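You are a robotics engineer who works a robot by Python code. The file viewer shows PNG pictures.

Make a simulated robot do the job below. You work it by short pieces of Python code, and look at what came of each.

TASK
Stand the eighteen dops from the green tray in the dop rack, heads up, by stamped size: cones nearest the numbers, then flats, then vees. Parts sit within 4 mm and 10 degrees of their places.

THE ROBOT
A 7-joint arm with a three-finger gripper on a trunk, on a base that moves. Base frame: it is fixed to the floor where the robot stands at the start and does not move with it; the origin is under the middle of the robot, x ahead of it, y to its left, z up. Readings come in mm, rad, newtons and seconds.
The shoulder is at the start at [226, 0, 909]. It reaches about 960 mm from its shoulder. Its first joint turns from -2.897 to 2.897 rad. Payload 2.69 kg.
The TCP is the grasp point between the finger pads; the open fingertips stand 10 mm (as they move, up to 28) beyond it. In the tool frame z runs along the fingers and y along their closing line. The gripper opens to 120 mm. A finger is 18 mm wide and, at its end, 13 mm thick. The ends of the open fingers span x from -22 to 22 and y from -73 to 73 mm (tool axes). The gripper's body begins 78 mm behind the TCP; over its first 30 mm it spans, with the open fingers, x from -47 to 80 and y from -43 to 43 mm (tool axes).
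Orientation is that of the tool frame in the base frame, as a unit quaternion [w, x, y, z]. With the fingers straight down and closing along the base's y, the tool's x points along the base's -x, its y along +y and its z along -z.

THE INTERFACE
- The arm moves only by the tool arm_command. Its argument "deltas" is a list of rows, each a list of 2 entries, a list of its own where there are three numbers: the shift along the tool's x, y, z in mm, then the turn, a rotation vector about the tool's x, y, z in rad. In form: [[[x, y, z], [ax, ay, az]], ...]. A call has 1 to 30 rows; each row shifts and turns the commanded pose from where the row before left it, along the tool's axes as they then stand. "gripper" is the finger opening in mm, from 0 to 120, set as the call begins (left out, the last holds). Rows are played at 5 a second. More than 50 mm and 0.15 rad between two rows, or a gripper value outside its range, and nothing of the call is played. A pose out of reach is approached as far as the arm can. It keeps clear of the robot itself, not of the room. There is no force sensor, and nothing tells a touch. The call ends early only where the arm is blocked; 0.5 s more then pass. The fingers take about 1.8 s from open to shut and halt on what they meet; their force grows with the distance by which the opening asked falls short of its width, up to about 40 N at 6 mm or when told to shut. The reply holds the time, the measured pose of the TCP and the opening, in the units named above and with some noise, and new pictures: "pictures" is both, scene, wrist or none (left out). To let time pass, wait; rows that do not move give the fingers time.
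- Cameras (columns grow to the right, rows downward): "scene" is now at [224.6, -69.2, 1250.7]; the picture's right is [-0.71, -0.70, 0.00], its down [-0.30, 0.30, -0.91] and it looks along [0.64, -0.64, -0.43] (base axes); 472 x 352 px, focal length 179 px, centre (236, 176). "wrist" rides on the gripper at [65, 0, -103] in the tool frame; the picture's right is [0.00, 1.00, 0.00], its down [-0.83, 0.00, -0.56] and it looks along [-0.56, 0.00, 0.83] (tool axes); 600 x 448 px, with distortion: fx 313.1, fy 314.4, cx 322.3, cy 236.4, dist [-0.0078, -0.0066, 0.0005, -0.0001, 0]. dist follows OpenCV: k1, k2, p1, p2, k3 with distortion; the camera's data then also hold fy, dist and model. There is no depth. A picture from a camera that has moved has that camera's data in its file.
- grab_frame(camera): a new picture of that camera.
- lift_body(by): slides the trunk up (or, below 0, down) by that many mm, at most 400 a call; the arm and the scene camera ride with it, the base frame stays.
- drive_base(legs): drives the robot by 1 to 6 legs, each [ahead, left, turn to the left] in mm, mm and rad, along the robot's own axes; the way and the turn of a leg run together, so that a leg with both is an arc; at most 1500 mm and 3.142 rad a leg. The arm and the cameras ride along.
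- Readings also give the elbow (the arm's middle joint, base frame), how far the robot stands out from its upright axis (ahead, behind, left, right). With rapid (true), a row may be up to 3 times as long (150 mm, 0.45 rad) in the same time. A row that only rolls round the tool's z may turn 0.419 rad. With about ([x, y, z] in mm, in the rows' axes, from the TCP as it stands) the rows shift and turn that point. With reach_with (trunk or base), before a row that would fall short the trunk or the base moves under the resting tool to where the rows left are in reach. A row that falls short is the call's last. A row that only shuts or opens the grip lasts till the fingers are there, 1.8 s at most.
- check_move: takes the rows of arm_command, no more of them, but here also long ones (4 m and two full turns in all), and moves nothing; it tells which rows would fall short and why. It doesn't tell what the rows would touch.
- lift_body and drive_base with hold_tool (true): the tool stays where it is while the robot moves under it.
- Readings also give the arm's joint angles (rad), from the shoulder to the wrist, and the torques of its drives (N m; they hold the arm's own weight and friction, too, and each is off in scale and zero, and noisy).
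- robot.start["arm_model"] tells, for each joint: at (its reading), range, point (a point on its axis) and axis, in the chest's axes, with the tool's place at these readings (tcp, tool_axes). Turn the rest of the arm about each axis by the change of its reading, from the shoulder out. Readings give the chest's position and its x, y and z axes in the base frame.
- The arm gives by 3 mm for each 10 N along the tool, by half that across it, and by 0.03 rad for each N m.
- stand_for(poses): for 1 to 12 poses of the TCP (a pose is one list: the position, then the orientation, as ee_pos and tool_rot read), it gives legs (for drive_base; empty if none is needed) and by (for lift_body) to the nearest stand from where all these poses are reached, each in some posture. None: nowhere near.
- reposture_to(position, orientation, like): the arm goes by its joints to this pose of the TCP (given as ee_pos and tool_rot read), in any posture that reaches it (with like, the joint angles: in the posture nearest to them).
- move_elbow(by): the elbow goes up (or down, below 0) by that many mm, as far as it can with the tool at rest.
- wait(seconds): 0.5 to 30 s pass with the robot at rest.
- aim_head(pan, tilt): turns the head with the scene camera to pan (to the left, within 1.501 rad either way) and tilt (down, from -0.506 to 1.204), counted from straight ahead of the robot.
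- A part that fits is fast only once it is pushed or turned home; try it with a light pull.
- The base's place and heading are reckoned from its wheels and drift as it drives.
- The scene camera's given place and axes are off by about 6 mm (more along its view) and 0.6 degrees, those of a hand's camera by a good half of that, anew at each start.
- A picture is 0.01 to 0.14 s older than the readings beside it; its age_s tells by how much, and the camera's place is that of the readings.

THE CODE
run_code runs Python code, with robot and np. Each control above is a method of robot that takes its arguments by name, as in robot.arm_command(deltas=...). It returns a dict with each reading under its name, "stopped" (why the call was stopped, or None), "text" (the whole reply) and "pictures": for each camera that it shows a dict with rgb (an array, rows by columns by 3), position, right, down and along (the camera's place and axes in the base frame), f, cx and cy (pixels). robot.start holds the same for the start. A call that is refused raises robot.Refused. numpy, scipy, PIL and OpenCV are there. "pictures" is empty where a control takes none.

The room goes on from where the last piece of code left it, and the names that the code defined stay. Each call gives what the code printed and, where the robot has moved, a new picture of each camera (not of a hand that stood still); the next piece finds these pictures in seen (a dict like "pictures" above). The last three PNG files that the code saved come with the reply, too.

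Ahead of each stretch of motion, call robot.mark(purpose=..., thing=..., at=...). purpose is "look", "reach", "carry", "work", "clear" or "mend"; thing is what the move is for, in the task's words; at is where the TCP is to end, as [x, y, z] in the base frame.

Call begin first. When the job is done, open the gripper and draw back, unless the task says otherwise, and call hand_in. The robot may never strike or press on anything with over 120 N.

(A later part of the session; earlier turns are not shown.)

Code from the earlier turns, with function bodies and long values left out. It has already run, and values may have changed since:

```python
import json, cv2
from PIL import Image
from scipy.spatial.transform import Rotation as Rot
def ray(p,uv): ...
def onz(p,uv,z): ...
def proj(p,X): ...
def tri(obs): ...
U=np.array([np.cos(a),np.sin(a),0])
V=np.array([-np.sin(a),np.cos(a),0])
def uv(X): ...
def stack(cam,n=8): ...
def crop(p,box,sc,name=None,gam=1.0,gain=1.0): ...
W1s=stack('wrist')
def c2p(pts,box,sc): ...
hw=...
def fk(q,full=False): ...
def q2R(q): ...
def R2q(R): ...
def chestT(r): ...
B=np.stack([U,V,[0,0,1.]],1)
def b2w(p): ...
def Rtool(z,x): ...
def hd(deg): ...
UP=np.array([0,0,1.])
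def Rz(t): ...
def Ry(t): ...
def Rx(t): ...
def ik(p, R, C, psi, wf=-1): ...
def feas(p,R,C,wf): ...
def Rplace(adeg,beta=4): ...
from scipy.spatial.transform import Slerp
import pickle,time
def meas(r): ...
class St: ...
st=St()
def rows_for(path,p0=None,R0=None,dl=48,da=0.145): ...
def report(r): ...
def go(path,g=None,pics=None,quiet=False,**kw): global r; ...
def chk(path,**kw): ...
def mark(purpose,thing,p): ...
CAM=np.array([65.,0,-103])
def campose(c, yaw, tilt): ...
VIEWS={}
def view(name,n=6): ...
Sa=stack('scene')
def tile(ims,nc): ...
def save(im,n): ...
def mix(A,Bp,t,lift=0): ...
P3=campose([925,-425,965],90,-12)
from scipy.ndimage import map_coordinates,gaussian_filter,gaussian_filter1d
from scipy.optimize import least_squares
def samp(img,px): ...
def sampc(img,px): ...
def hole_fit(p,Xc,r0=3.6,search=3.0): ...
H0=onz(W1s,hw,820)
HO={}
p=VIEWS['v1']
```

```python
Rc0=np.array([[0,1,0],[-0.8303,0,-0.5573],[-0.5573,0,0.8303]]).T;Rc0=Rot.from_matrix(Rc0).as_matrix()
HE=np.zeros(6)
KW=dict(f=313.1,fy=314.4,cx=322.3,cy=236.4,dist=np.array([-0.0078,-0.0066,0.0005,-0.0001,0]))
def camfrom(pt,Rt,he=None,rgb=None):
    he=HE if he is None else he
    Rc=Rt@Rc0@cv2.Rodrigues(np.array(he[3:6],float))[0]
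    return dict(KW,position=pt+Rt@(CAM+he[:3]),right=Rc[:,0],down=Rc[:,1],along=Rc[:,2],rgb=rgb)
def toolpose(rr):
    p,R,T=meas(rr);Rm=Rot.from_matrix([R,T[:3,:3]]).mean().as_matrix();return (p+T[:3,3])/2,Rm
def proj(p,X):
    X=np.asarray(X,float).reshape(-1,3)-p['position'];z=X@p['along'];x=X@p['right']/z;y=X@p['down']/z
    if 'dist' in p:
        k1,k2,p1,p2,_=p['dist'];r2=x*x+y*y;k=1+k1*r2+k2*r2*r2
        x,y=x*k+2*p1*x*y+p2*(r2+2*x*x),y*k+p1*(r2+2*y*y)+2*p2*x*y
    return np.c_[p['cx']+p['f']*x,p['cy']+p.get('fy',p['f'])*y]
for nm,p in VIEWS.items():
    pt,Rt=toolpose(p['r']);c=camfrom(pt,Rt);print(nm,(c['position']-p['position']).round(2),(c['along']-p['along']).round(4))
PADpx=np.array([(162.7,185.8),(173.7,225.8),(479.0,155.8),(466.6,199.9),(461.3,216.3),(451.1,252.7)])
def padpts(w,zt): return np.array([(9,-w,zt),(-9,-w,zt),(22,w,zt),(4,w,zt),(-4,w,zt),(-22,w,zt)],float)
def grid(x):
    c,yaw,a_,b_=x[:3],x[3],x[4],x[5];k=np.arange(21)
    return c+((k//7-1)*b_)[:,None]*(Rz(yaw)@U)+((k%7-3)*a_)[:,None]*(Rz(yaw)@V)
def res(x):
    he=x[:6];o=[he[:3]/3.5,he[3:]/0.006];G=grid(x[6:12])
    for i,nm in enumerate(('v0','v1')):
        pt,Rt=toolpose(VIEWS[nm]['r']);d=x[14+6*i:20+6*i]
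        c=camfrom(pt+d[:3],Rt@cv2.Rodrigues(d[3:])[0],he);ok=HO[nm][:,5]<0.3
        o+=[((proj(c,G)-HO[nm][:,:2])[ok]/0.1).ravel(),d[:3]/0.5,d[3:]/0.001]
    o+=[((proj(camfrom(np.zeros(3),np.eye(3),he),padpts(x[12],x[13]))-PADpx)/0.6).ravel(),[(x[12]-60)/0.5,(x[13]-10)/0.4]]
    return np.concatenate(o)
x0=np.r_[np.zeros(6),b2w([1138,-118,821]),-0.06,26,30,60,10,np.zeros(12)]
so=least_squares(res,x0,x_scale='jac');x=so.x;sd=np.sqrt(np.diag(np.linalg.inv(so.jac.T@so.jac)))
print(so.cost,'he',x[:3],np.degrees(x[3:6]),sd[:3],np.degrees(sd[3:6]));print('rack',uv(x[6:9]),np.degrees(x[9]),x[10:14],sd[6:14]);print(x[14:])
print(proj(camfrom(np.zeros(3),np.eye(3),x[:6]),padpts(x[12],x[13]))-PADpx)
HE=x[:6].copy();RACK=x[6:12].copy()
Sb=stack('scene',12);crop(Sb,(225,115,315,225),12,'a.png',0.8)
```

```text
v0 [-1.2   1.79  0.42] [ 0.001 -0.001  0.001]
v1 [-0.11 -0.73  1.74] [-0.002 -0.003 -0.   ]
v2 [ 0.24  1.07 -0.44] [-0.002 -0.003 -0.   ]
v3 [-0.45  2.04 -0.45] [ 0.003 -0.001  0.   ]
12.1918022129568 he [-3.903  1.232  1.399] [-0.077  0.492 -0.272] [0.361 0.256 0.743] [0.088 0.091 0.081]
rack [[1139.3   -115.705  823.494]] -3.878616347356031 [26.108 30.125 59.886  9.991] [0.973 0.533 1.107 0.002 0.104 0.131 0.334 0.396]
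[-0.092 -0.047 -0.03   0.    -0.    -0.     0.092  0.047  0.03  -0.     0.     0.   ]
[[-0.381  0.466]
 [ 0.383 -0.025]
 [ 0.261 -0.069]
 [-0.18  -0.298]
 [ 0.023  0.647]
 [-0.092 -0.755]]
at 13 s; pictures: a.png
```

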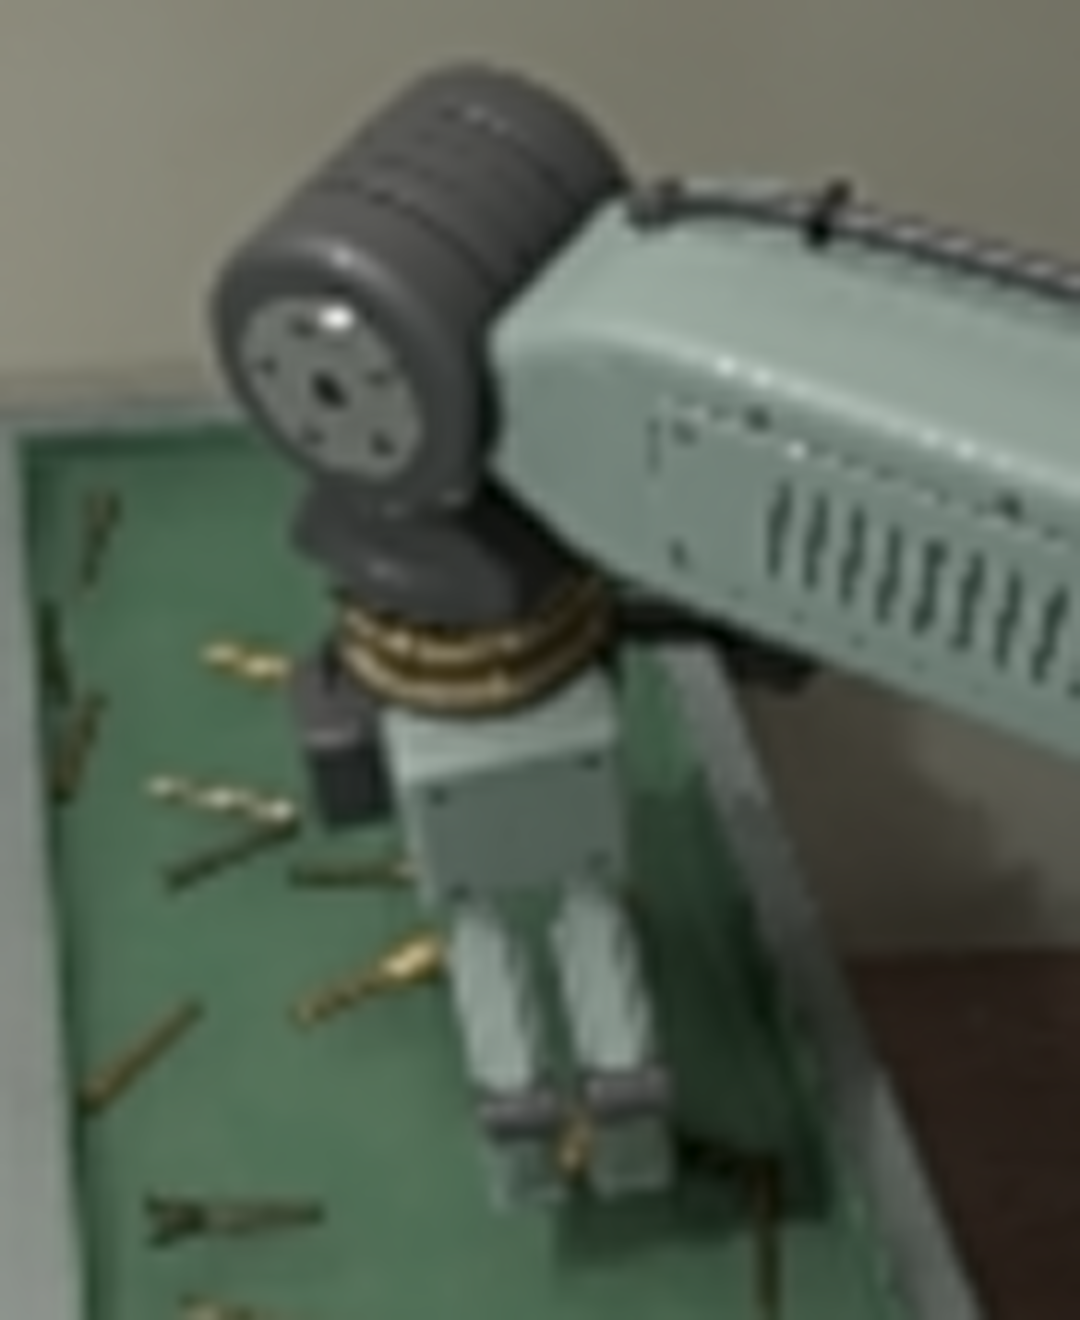

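```python
def overlay(p,box,sc,polys,gam=0.8,gain=1.0):
    c=crop(p,box,sc,None,gam,gain).copy()
    for pl,col in polys:
        q=((proj(p,pl)-box[:2]+0.5)*sc-0.5)
        if len(q)==1: cv2.circle(c,tuple(np.round(q[0]).astype(int).tolist()),3,col,1)
        else: cv2.polylines(c,[np.round(q*16).astype(np.int32)],False,col,1,cv2.LINE_AA,4)
    return c
def circ(c,n,rad,N=40):
    n=n/np.linalg.norm(n);e1=np.cross(n,[0.3,0.1,0.9]);e1/=np.linalg.norm(e1);e2=np.cross(n,e1);t=np.linspace(0,2*np.pi,N)
    return c+rad*(np.cos(t)[:,None]*e1+np.sin(t)[:,None]*e2)
def boxl(lo,hi):
    c=np.array([[x,y,z] for x in(lo[0],hi[0]) for y in(lo[1],hi[1]) for z in(lo[2],hi[2])],float)
    return c[[0,1,3,2,0,4,5,1,5,7,3,7,6,2,6,4]]
ims=[]
for Sx,rr,box,sc in((Sb,VIEWS['v3']['r'],(225,115,315,225),9),(Sa,VIEWS['v0']['r'],(135,10,255,170),6)):
    C=chestT(rr);T,pp,aa=fk(rr['joint angles'],True);T=C@T;w=C[:3,:3]@pp[5]+C[:3,3];ax=C[:3,:3]@aa[5];tw=lambda X:X@T[:3,:3].T+T[:3,3]
    ims.append(overlay(Sx,box,sc,[(circ(w+ax*k*50,ax,40),(255,0,0)) for k in(-1,1)]+[(tw(boxl((-26,-43,-135),(26,43,-78))),(255,255,0)),(tw(boxl((-47,-12,-130),(-26,12,-100))),(0,255,255)),(tw(boxl((50,-15,-135),(85,15,-100))),(255,0,255)),(tw(boxl((-22,60,-20),(22,73,10))),(0,0,255))]))
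save(tile(ims,2),'a.png')
# first guesses (tail, head) from the enlarged views
G3={'G':((148,125),(72,365),9),'L':((465,173),(686,348),15),'N':((1030,450),(843,325),13),'O':((900,410),(1040,160),9),'R':((1303,198),(1060,122),13),'J':((473,705),(445,512),13),'K':((708,733),(617,553),15),'H':((322,850),(358,708),7.5),'I':((378,690),(492,858),7),'M':((686,830),(820,945),9),'P':((998,742),(985,912),15),'Q':((1188,728),(1088,885),6.4)}
G2={'A':((442,335),(507,150),13),'B':((860,365),(928,182),13),'C':((372,362),(348,592),7.5),'D':((406,580),(285,852),9),'E':((856,603),(627,497),6.4),'F':((1232,733),(1005,562),11)}
DOP={};FZ=803.
def cam(nm): 
    p=VIEWS[nm];d=p.get('d',np.zeros(6));pt,Rt=toolpose(p['r']);return camfrom(pt+d[:3],Rt@cv2.Rodrigues(d[3:])[0],None,p['rgb'])
for G,nm in((G3,'v3'),(G2,'v2')):
    for k,(t,h,dm) in G.items():
        pts=np.array([t,h],float)
        if nm=='v2': pts=np.array([1499,999])-pts
        px=c2p(pts,(0,0),2.5);c=cam(nm);T_=onz(c,px[0],FZ+3.2)[0];H_=onz(c,px[1],FZ+dm/2)[0]
        DOP[k]=dict(h=H_,yaw=np.arctan2(*(H_-T_)[[1,0]]),R=dm/2)
        print(k,uv(T_)[0].round(0),uv(H_)[0].round(0),np.linalg.norm(H_-T_).round(1))
```

```text
G [1040. -444.  806.] [1066. -403.  808.] 48.5
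L [ 985. -436.  806.] [ 946. -407.  810.] 48.8
N [ 879. -387.  806.] [ 917. -411.  810.] 45.3
O [ 905. -395.  806.] [ 883. -439.  808.] 49.1
R [ 834. -434.  806.] [ 881. -444.  810.] 48.0
J [1000. -328.  806.] [ 997. -375.  810.] 46.8
K [ 946. -321.  806.] [ 963. -366.  810.] 48.5
H [1044. -286.  806.] [1026. -327.  807.] 44.7
I [1021. -332.  806.] [1002. -285.  806.] 50.9
M [ 953. -293.  806.] [ 919. -258.  808.] 48.8
P [ 878. -319.  806.] [ 878. -272.  810.] 47.2
Q [ 834. -323.  806.] [ 851. -277.  806.] 49.2
A [1142. -272.  806.] [1189. -283.  810.] 48.8
B [1135. -363.  806.] [1180. -382.  810.] 48.9
C [1135. -258.  806.] [1086. -261.  807.] 49.3
D [1089. -272.  806.] [1042. -257.  808.] 48.9
E [1085. -359.  806.] [1105. -314.  806.] 49.4
F [1061. -426.  806.] [1092. -388.  808.] 48.6
at 13 s; pictures: a.png
```

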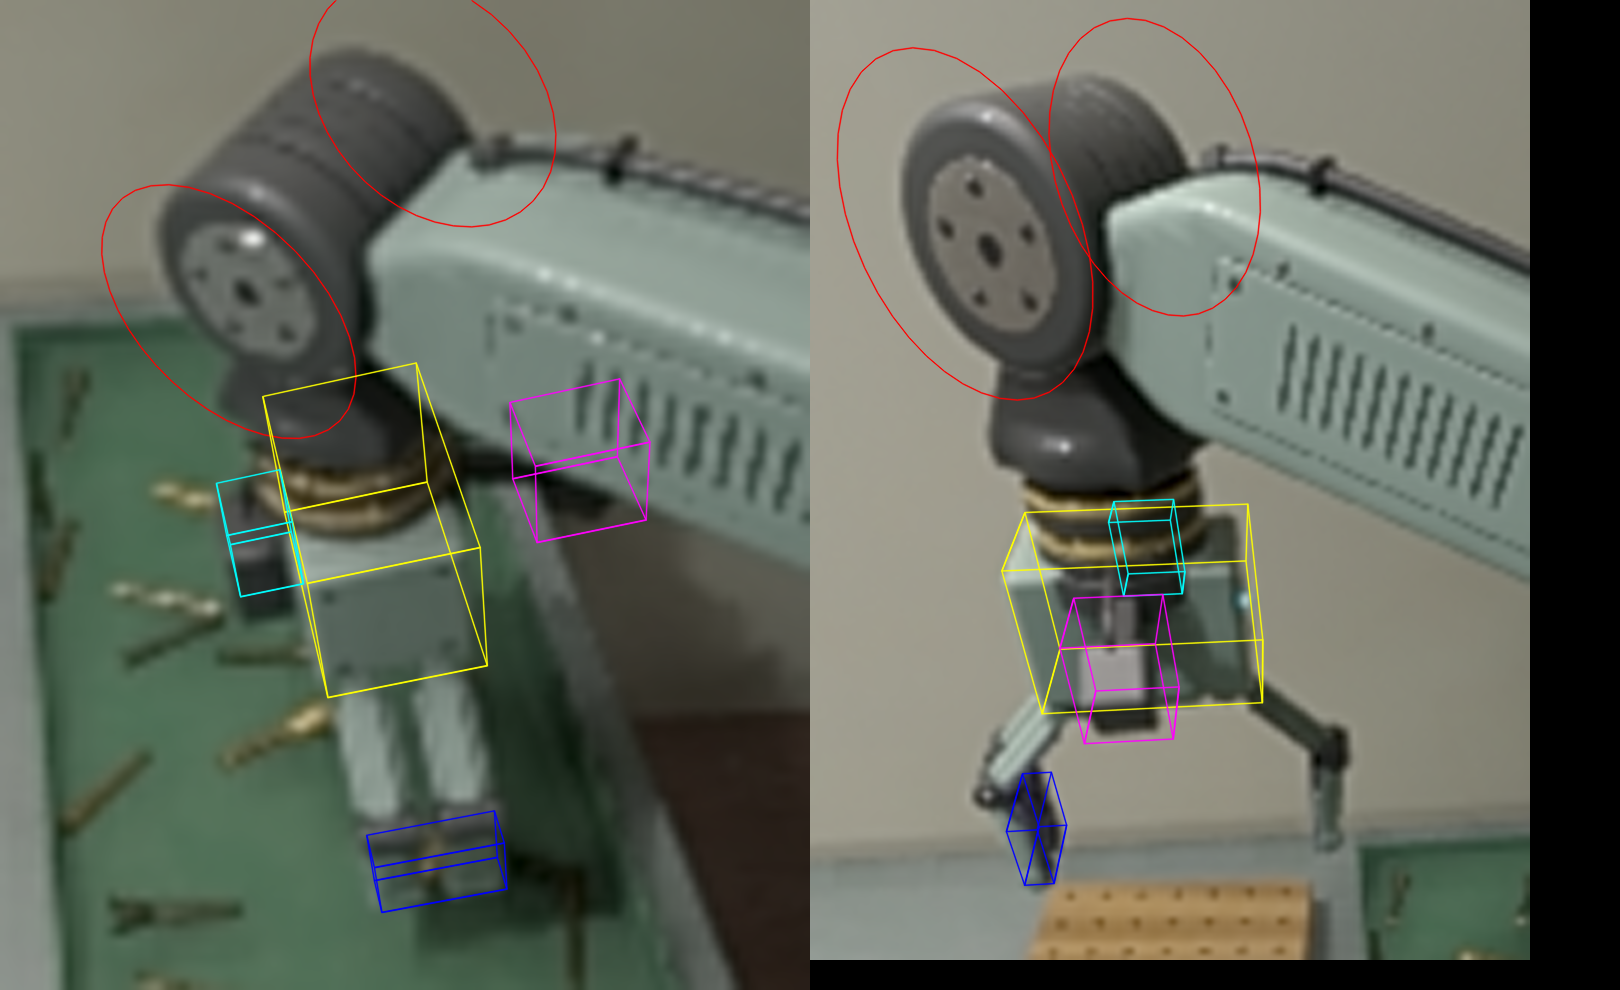

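```python
GP=dict(L=50.,Lf=16.,r=3.175,r1=3.3)
def rho(s_,R):   # s_ measured from the head end
    return np.where(s_<GP['Lf'],R+(GP['r1']-R)*s_/GP['Lf'],GP['r']),np.where(s_<GP['Lf'],(R-GP['r1'])/GP['Lf'],0.)
def sil(C,h,d,R,ss,side):
    A=h-ss[:,None]*d;rh,sl=rho(ss,R);w=C-A;wd=w@d;wp=w-wd[:,None]*d;n=np.linalg.norm(wp,axis=1);e1=wp/n[:,None];e2=np.cross(d,e1)
    c=np.clip((rh+sl*wd)/n,-1,1);m=c[:,None]*e1+(side*np.sqrt(1-c*c))[:,None]*e2
    return A+rh[:,None]*m,m-sl[:,None]*d
def endpts(C,h,d,R,ph,tail=False):
    A=h-d*GP['L'] if tail else h;rr=GP['r'] if tail else R;sg=-1 if tail else 1
    w=C-A;wd=w@d;e1=w-wd*d;e1/=np.linalg.norm(e1);e2=np.cross(d,e1);k=-1 if wd*sg>0 else 1
    P=A+rr*(k*np.cos(ph)[:,None]*e1+np.sin(ph)[:,None]*e2);return P,np.tile(sg*d,(len(ph),1))
def lying(D):
    g=np.arcsin((max(D['R'],GP['r'])-GP['r'])/GP['L'])+D.get('dg',0)
    d=np.array([np.cos(D['yaw'])*np.cos(g),np.sin(D['yaw'])*np.cos(g),np.sin(g)])
    h=np.array([D['h'][0],D['h'][1],FZ+max(D['R'],GP['r'])*np.cos(g)+D.get('dz',0)]);return h,d
SS=np.r_[np.arange(2,15,1.5),np.arange(18,46,2.)];PH=np.radians([-40,-20,0,20,40])
def model(C,h,d,R,vee=False):
    ss=SS[SS>R*0.95] if vee is True else (SS[SS>vee] if vee else SS)
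    o=[sil(C,h,d,R,ss,1),sil(C,h,d,R,ss,-1)]
    if not vee:o.append(endpts(C,h,d,R,PH))
    return np.vstack([k[0] for k in o]),np.vstack([k[1] for k in o])
def outline(C,h,d,R):
    ss=np.linspace(0,GP['L'],51);ph=np.radians(np.linspace(-180,180,25))
    return [(sil(C,h,d,R,ss,1)[0],(255,0,0)),(sil(C,h,d,R,ss,-1)[0],(255,0,0)),(endpts(C,h,d,R,ph)[0],(0,0,255)),(endpts(C,h,d,R,ph,True)[0],(0,0,255))]
def chroma(rgb):
    f=rgb.astype(np.float32);return (f[...,0]-f[...,1])/(f[...,0]+f[...,1]+4)
def edges(c,P,N,rng=3.):
    if 'm' not in c: c['m']=chroma(c['rgb'])
    px=proj(c,P);n=proj(c,P+0.3*N)-px
    # image normal: across the outline
    t=np.gradient(px,axis=0)
    n/=np.linalg.norm(n,axis=1,keepdims=True)+1e-9
    tt=np.arange(-rng-2,rng+2.01,0.1);I=sampc(c['m'],px[:,None]+n[:,None]*tt[None,:,None]);rgb=sampc(c['rgb'],px[:,None]+n[:,None]*tt[None,:,None])
    G=-gaussian_filter1d(I,4,axis=1,order=1);G[:,np.abs(tt)>rng]=0
    w=np.clip(G-0.6*G.max(1,keepdims=True),0,None);e=(w*tt).sum(1)/(w.sum(1)+1e-9);i=np.clip(np.round((e-tt[0])/0.1).astype(int),20,len(tt)-21);k=np.arange(len(P))
    ins=rgb[k,i-18];ok=(I[k,i-18]>0.0)&(I[k,i+20]<-0.09)&(ins[:,2]<ins[:,1]*0.9)&(px[:,0]>3)&(px[:,0]<596)&(px[:,1]>3)&(px[:,1]<380)
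    return px+n*e[:,None],n,ok
VEE={k:6.0 for k in'GNJPE'}
USE={k:['v3'] for k in G3};USE.update({k:['v2'] for k in G2})
for k in'GHF':USE[k]=['v2','v3']
for k in 'ABCDEGHIJKLMF':USE[k]=USE[k]+['v0']
names=sorted(DOP);VN=['v0','v1','v2','v3']
def fitall(rng,free_glob=True):
    global FZ
    cams={nm:cam(nm) for nm in VN};obs=[]
    for k in names:
        h,d=lying(DOP[k])
        for nm in USE[k]:
            P,N=model(cams[nm]['position'],h,d,DOP[k]['R'],VEE.get(k,False));e,n,ok=edges(cams[nm],P,N,rng*(0.6 if nm=='v0' else 1));obs.append((k,nm,e,n,ok))
    def unpack(x):
        global FZ
        FZ=x[0];GP['Lf']=x[1];GP['r1']=x[2]
        for i,nm in enumerate(VN):VIEWS[nm]['d']=x[21+6*i:27+6*i].copy()
        for i,k in enumerate(names):
            y=x[45+6*i:51+6*i];DOP[k].update(h=np.r_[y[:2],0],yaw=y[2],R=y[3],dz=y[4],dg=y[5])
    def res(x):
        unpack(x);he=x[3:9];G=grid(x[9:15]);o=[he[:3]/3.5,he[3:]/0.006,[(x[1]-16)/2,(x[2]-3.3)/0.2],x[18:21]];cs={}
        for i,nm in enumerate(VN):
            pt,Rt=TP[nm];d=x[21+6*i:27+6*i];cs[nm]=camfrom(pt+d[:3],Rt@cv2.Rodrigues(d[3:])[0],he);o+=[d[:3]/0.5,d[3:]/0.001]
            if nm in HO:o.append(((proj(cs[nm],G)-HO[nm][:,:2])[HO[nm][:,5]<0.3]/0.1).ravel())
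        o+=[((proj(camfrom(np.zeros(3),np.eye(3),he),padpts(x[15],x[16]))-PADpx)/0.6).ravel(),[(x[15]-60)/0.5,(x[16]-10)/0.4,(x[17])/0.5,(x[13]-26)/0.1,(x[14]-30)/0.1]]
        for i,k in enumerate(names):
            y=x[45+6*i:51+6*i];o.append([y[4]/(5 if k=='N' else 0.02),y[5]/(0.2 if k=='N' else 0.0005)]);o.append((y[:2]-x0[45+6*i:47+6*i])/2)
        for k,nm,e,n,ok in obs:
            h,d=lying(DOP[k]);P,_=model(cs[nm]['position'],h,d,DOP[k]['R'],VEE.get(k,False));q=((proj(cs[nm],P)-e)*n).sum(1)[ok]+x[17];q=q/0.5
            o.append(np.sign(q)*np.sqrt(np.log1p(q*q)))
        return np.concatenate(o)
    TP={nm:toolpose(VIEWS[nm]['r']) for nm in VN}
    x0=np.r_[FZ,GP['Lf'],GP['r1'],HE,RACK,60,10,0,0,0,0,np.concatenate([VIEWS[nm].get('d',np.zeros(6)) for nm in VN]),np.concatenate([[*DOP[k]['h'][:2],DOP[k]['yaw'],DOP[k]['R'],DOP[k].get('dz',0),DOP[k].get('dg',0)] for k in names])]
    so=least_squares(res,x0,x_scale='jac',max_nfev=8);unpack(so.x);HE[:]=so.x[3:9];RACK[:]=so.x[9:15];return so,obs
DOP['N'].update(dz=1,dg=0.12)
t0=time.time()
for rng in(6,3,2):
    so,obs=fitall(rng);print(round(so.cost),so.x[:21],time.time()-t0)
for k in names:
    h,d=lying(DOP[k]);print(k,'dia %.2f'%(2*DOP[k]['R']),uv(h)[0].round(1),'yaw %.0f'%np.degrees(np.arctan2(d@V,d@U)),'pitch %.1f'%np.degrees(np.arcsin(d[2])),[(nm,int(ok.sum())) for kk,nm,e,n,ok in obs if kk==k])
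for nm,f in(('v2','a.png'),('v3','b.png')):
    c=cam(nm);save(overlay(c,(0,0,600,400),2.6,sum([outline(c['position'],*lying(DOP[k]),DOP[k]['R']) for k in names],[]),0.7),f)
```

```text
364 [ 803.364   18.638    3.25    -3.98     1.204    1.13    -0.       0.009   -0.004 1001.822 -553.023  824.001   -0.068   26.043   30.016   59.936    9.891
   -0.202    0.      -0.      -0.   ] 21.5228054523468
316 [ 803.483   18.788    3.244   -4.023    1.278    1.186   -0.       0.008   -0.004 1001.864 -553.062  823.933   -0.068   26.04    30.013   59.909    9.895
   -0.201   -0.      -0.      -0.   ] 45.24850869178772
293 [ 803.522   18.851    3.241   -4.025    1.248    1.155   -0.       0.008   -0.004 1001.82  -553.044  823.922   -0.068   26.041   30.009   59.917    9.886
   -0.182    0.      -0.      -0.   ] 66.2097716331482
A dia 12.85 [1188.4 -282.2  809.9] yaw -13 pitch 3.7 [('v2', 27), ('v0', 49)]
B dia 14.14 [1178.2 -380.8  810.6] yaw -22 pitch 4.5 [('v2', 45), ('v0', 37)]
C dia 6.73 [1086.5 -260.1  806.9] yaw -176 pitch 0.2 [('v2', 32), ('v0', 51)]
D dia 10.68 [1042.1 -256.5  808.9] yaw 162 pitch 2.5 [('v2', 41), ('v0', 50)]
E dia 6.40 [1106.6 -311.1  806.7] yaw 65 pitch 0.0 [('v2', 40), ('v0', 22)]
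F dia 10.62 [1092.5 -386.9  808.8] yaw 50 pitch 2.5 [('v2', 40), ('v3', 15), ('v0', 21)]
G dia 8.52 [1066.7 -404.8  807.8] yaw 55 pitch 1.2 [('v2', 14), ('v3', 29), ('v0', 33)]
H dia 9.25 [1023.5 -331.9  808.1] yaw -115 pitch 1.7 [('v2', 11), ('v3', 41), ('v0', 47)]
I dia 7.11 [1001.2 -286.3  807.1] yaw 114 pitch 0.4 [('v3', 25), ('v0', 49)]
J dia 9.08 [ 997.9 -376.   808.1] yaw -92 pitch 1.6 [('v3', 34), ('v0', 40)]
K dia 15.46 [ 963.  -367.1  811.2] yaw -69 pitch 5.2 [('v3', 46), ('v0', 51)]
L dia 15.26 [ 946.5 -406.2  811.1] yaw 142 pitch 5.1 [('v3', 46), ('v0', 51)]
M dia 9.85 [ 919.2 -256.5  808.4] yaw 134 pitch 2.0 [('v3', 41), ('v0', 51)]
N dia 10.55 [ 915.4 -410.1  818.8] yaw -32 pitch -9.2 [('v3', 29)]
O dia 9.00 [ 883.8 -437.2  808. ] yaw -118 pitch 1.5 [('v3', 39)]
P dia 12.60 [ 877.8 -268.7  809.8] yaw 90 pitch 3.6 [('v3', 34)]
Q dia 5.54 [ 851.1 -277.3  806.7] yaw 71 pitch 0.0 [('v3', 51)]
R dia 12.18 [ 879.8 -444.7  809.6] yaw -14 pitch 3.3 [('v3', 42)]
at 13 s; pictures: a.png, b.png
```

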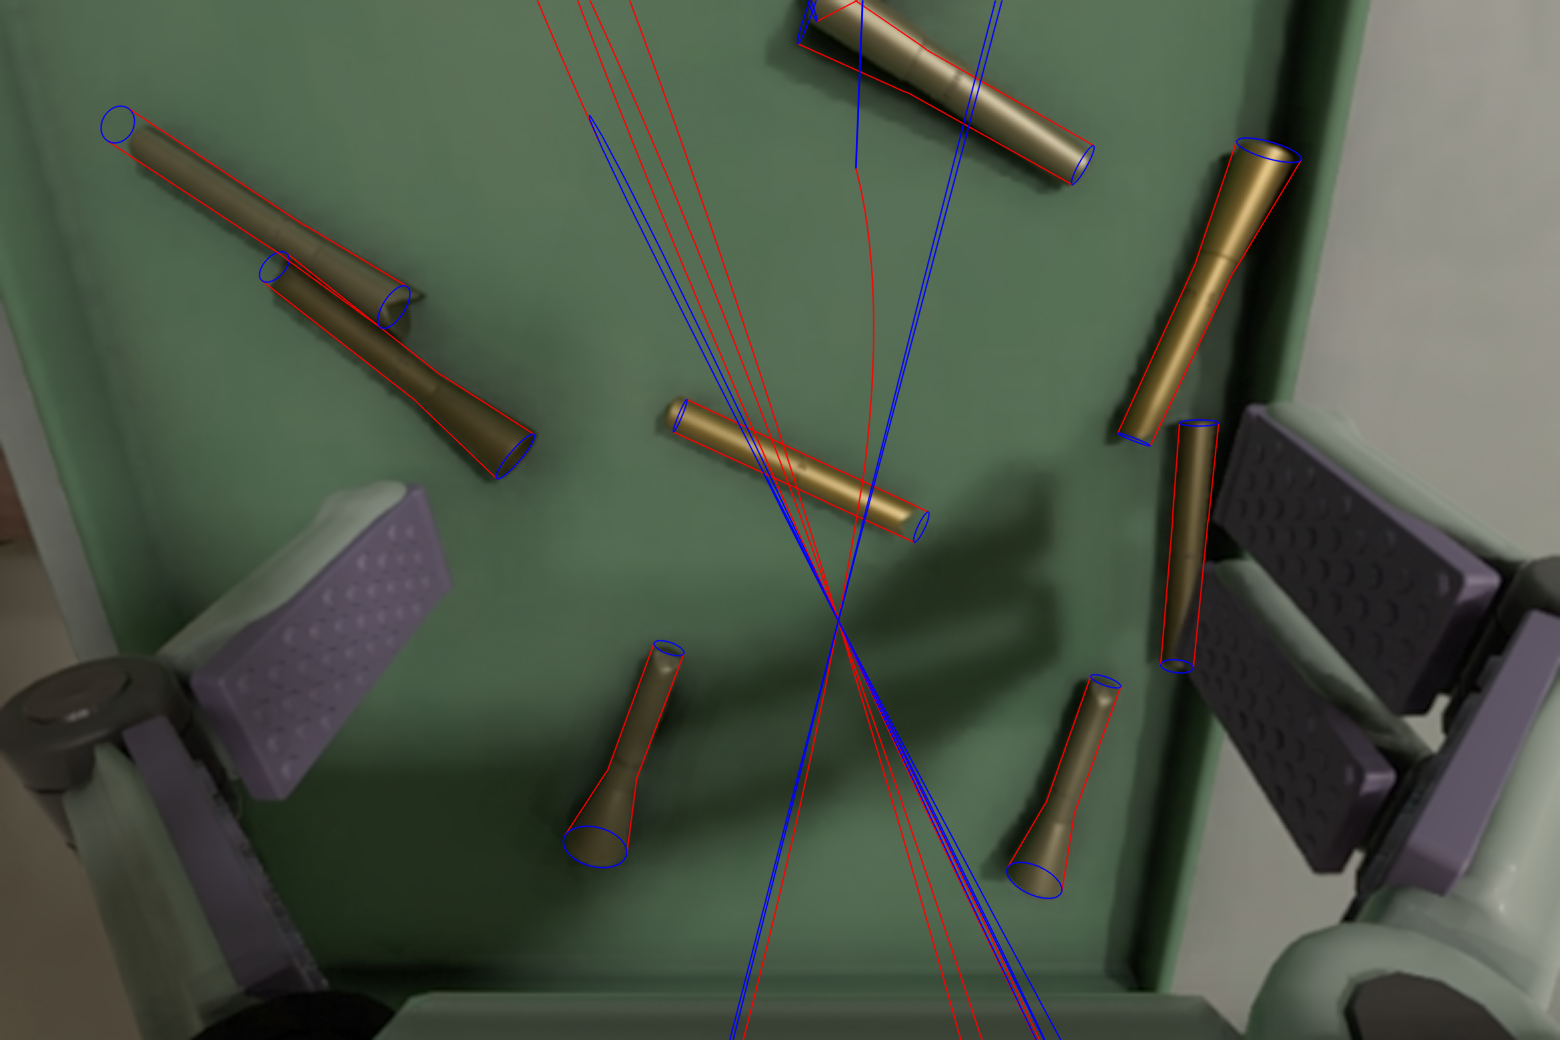

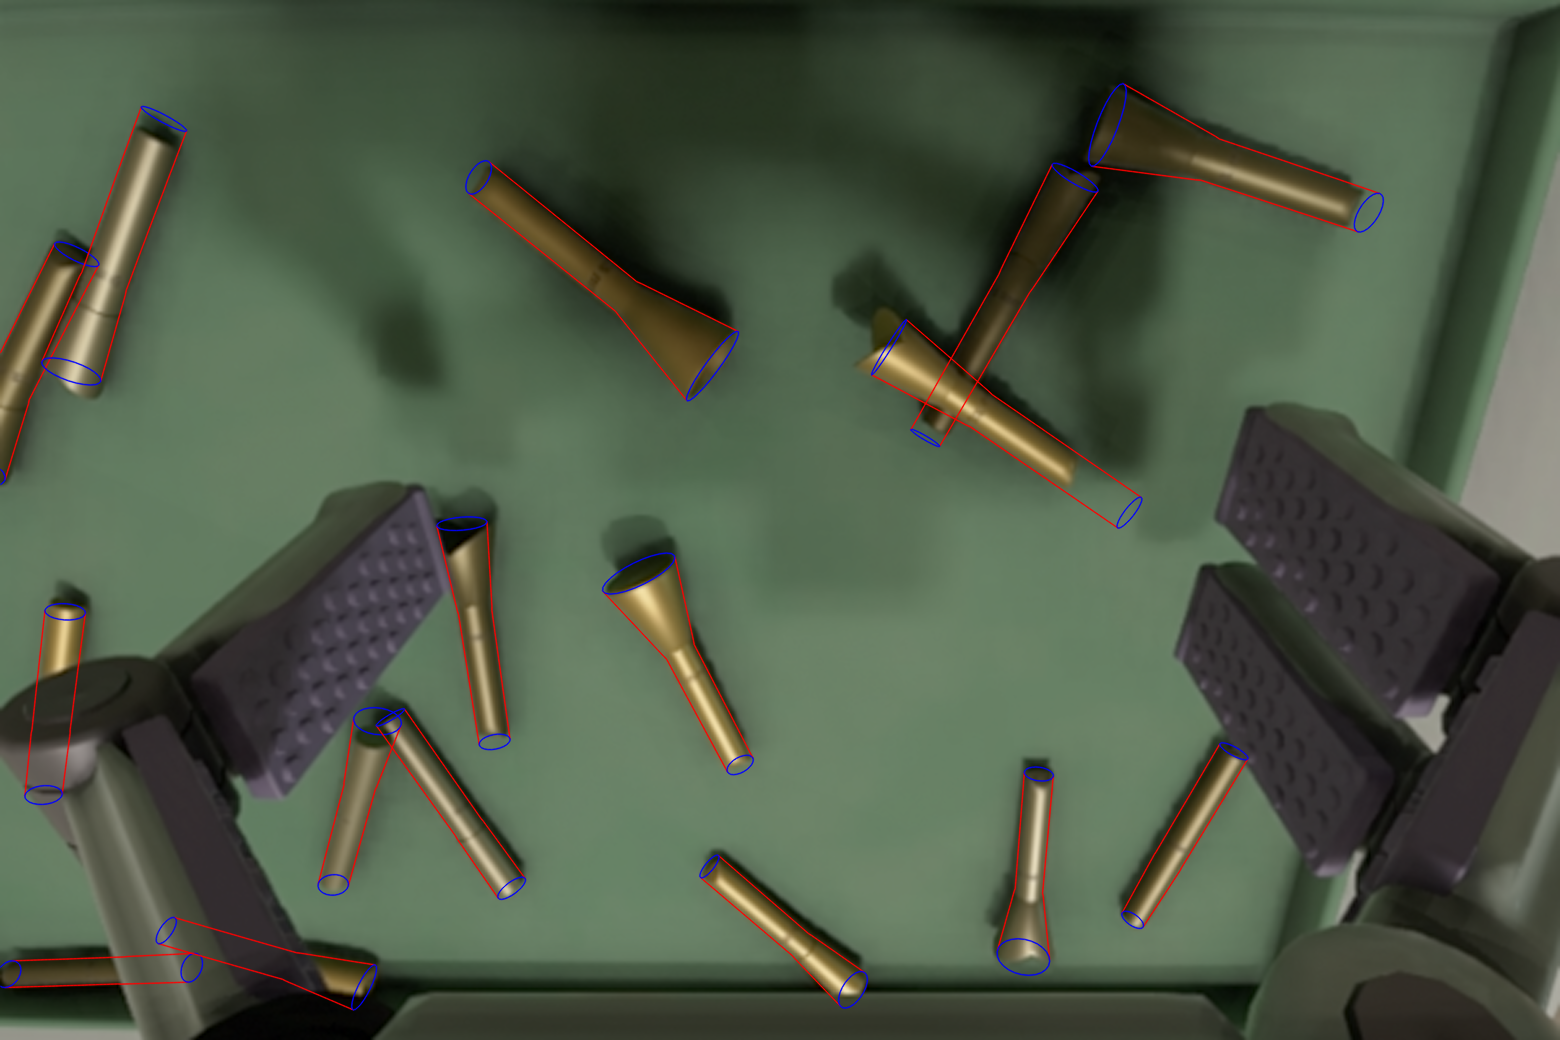

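```python
def rect(c,h,d,s0=-8,s1=58,w=11,k=9,gam=0.6):
    mid=h-25*d;n=np.cross(d,c['position']-mid);n/=np.linalg.norm(n)
    ss=np.arange(s0,s1,1/k);tt=np.arange(-w,w,1/k);X=h-ss[None,::-1,None]*d+tt[:,None,None]*n
    I=sampc(c['rgb'],proj(c,X.reshape(-1,3)).reshape(len(tt),len(ss),2));I=np.clip(I/max(np.percentile(I,99.5),60),0,1)**gam*255
    return np.ascontiguousarray(I.astype(np.uint8))
ims=[]
for k in names:
    for nm in {'H':['v2','v3'],'G':['v2','v3'],'J':['v3','v0'],'M':['v3','v0'],'L':['v3','v0'],'I':['v3','v0'],'D':['v2','v1'],'A':['v2','v1']}.get(k,USE[k][:1]):
        I=rect(cam(nm),*lying(DOP[k]),k=8);cv2.putText(I,k+' '+nm,(4,22),0,0.8,(255,255,255),2);ims.append(I)
save(tile(ims[:14],2),'a.png');save(tile(ims[14:],2),'b.png')
```

```text
at 13 s; pictures: a.png, b.png
```

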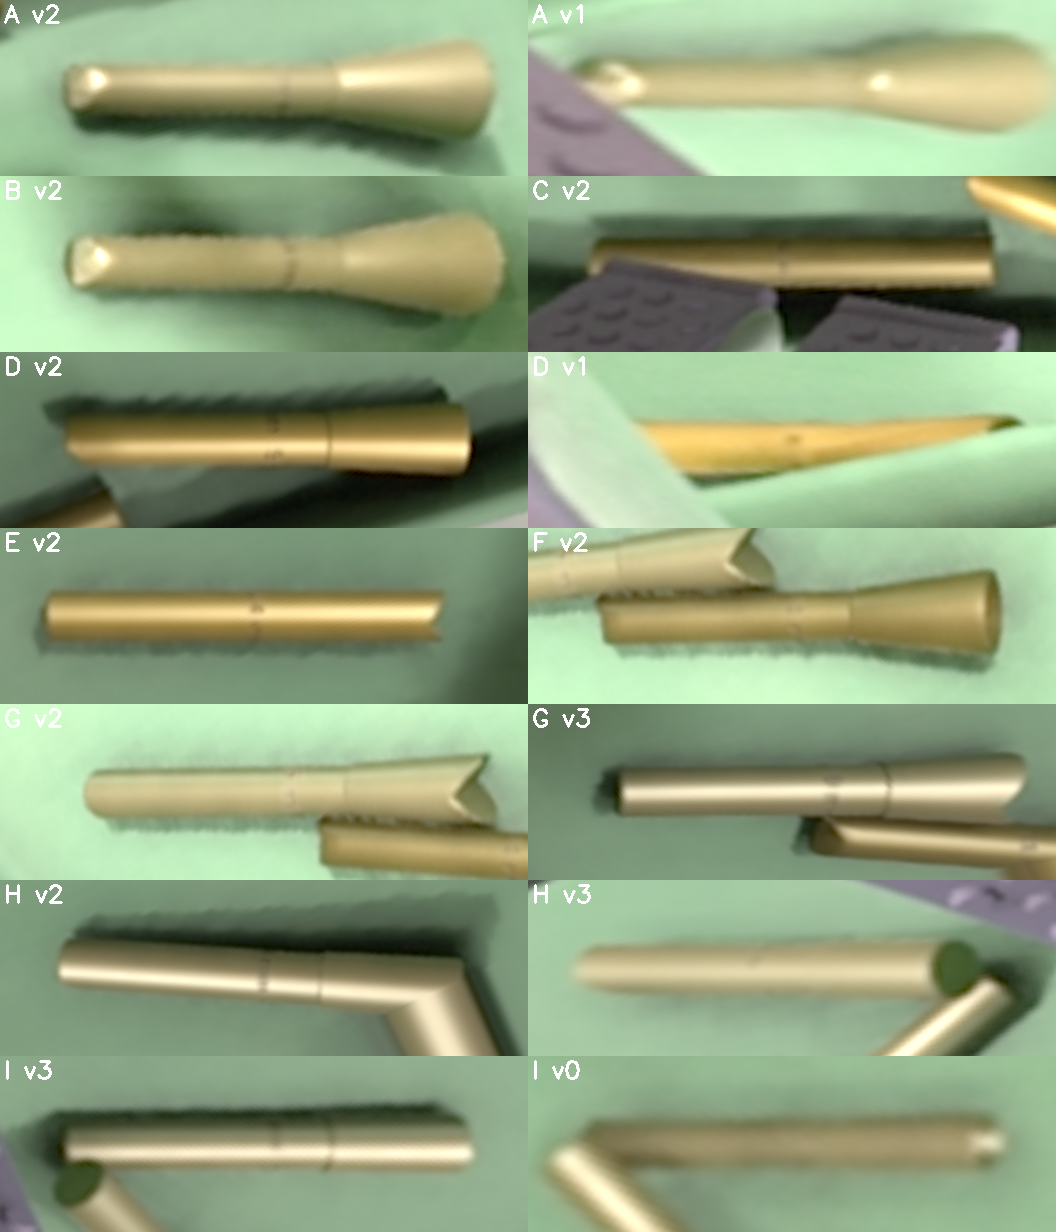

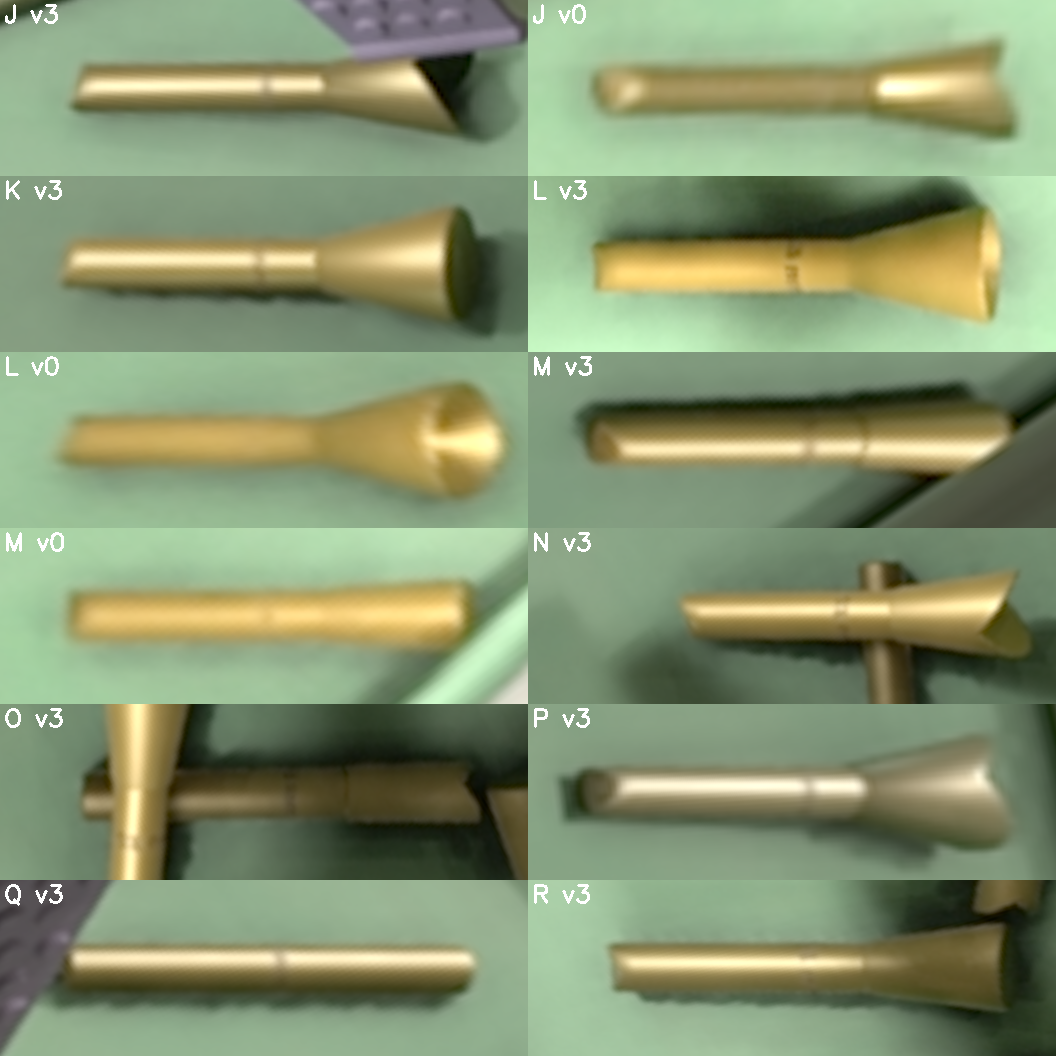

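```python
def ortho(c,u0,u1,v0,v1,z,k,gam=0.6,gain=1.2,gridl=10):
    us=np.arange(u1,u0,-1/k);vs=np.arange(v1,v0,-1/k);X=us[:,None,None]*U+vs[None,:,None]*V+UP*z
    px=proj(c,X.reshape(-1,3)).reshape(len(us),len(vs),2);I=sampc(c['rgb'],px);I[(px[...,0]<0)|(px[...,0]>599)|(px[...,1]<0)|(px[...,1]>447)]=0
    I=np.ascontiguousarray((np.clip(I*gain/255,0,1)**gam*255).astype(np.uint8))
    for v_ in range(int(np.ceil(v0/gridl))*gridl,int(v1),gridl):
        x=int((v1-v_)*k);I[::12,x]=(255,0,0);cv2.putText(I,str(-v_),(x-12,12),0,0.35,(255,255,0),1)
    for u_ in range(int(np.ceil(u0/gridl))*gridl+gridl,int(u1),gridl):
        y=int((u1-u_)*k);I[y,::12]=(255,0,0);cv2.putText(I,str(u_),(0,y),0,0.35,(255,255,0),1)
    return I
save(tile([ortho(cam(nm),1020,1240,-290,-235,z,5) for nm,z in(('v2',803.5),('v2',815),('v0',803.5),('v0',815),('v1',815))],5),'a.png')
save(tile([ortho(cam(nm),1200,1300,-330,-190,z,4.5) for nm,z in(('v0',802),('v1',802),('v0',815),('v1',815))],2),'b.png')
save(ortho(cam('v3'),790,1100,-490,-240,803.5,4.3),'c.png')
```

```text
Traceback (most recent call last):
  File "code21", line 11, in <module>
    save(tile([ortho(cam(nm),1020,1240,-290,-235,z,5) for nm,z in(('v2',803.5),('v2',815),('v0',803.5),('v0',815),('v1',815))],5),'a.png')
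               ~~~~~^^^^^^^^^^^^^^^^^^^^^^^^^^^^^^^^^
  File "code21", line 7, in ortho
    x=int((v1-v_)*k);I[::12,x]=(255,0,0);cv2.putText(I,str(-v_),(x-12,12),0,0.35,(255,255,0),1)
                     ~^^^^^^^^
IndexError: index 275 is out of bounds for axis 1 with size 275
at 13 s; pictures: none, as the robot has not moved
```

```python
def ortho(c,u0,u1,v0,v1,z,k,gam=0.6,gain=1.2,gridl=10):
    us=np.arange(u1,u0,-1/k);vs=np.arange(v1,v0,-1/k);X=us[:,None,None]*U+vs[None,:,None]*V+UP*z
    px=proj(c,X.reshape(-1,3)).reshape(len(us),len(vs),2);I=sampc(c['rgb'],px);I[(px[...,0]<0)|(px[...,0]>599)|(px[...,1]<0)|(px[...,1]>447)]=0
    I=np.ascontiguousarray((np.clip(I*gain/255,0,1)**gam*255).astype(np.uint8))
    for v_ in range(int(np.floor(v0/gridl))*gridl+gridl,int(v1),gridl):
        x=int((v1-v_)*k);I[::8,x]=(255,0,0);cv2.putText(I,str(-v_),(x-12,12),0,0.35,(255,255,0),1)
    for u_ in range(int(np.floor(u0/gridl))*gridl+gridl,int(u1),gridl):
        y=int((u1-u_)*k);I[y,::8]=(255,0,0);cv2.putText(I,str(u_),(0,y),0,0.35,(255,255,0),1)
    return I
save(tile([ortho(cam(nm),1020,1240,-290,-235,z,5) for nm,z in(('v2',803.5),('v2',815),('v0',803.5),('v0',815),('v1',815))],5),'a.png')
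save(tile([ortho(cam(nm),1200,1300,-330,-190,z,4.5) for nm,z in(('v0',802),('v1',802),('v0',815),('v1',815))],2),'b.png')
save(ortho(cam('v3'),790,1100,-490,-240,803.5,4.3),'c.png')
```

```text
at 13 s; pictures: a.png, b.png, c.png
```

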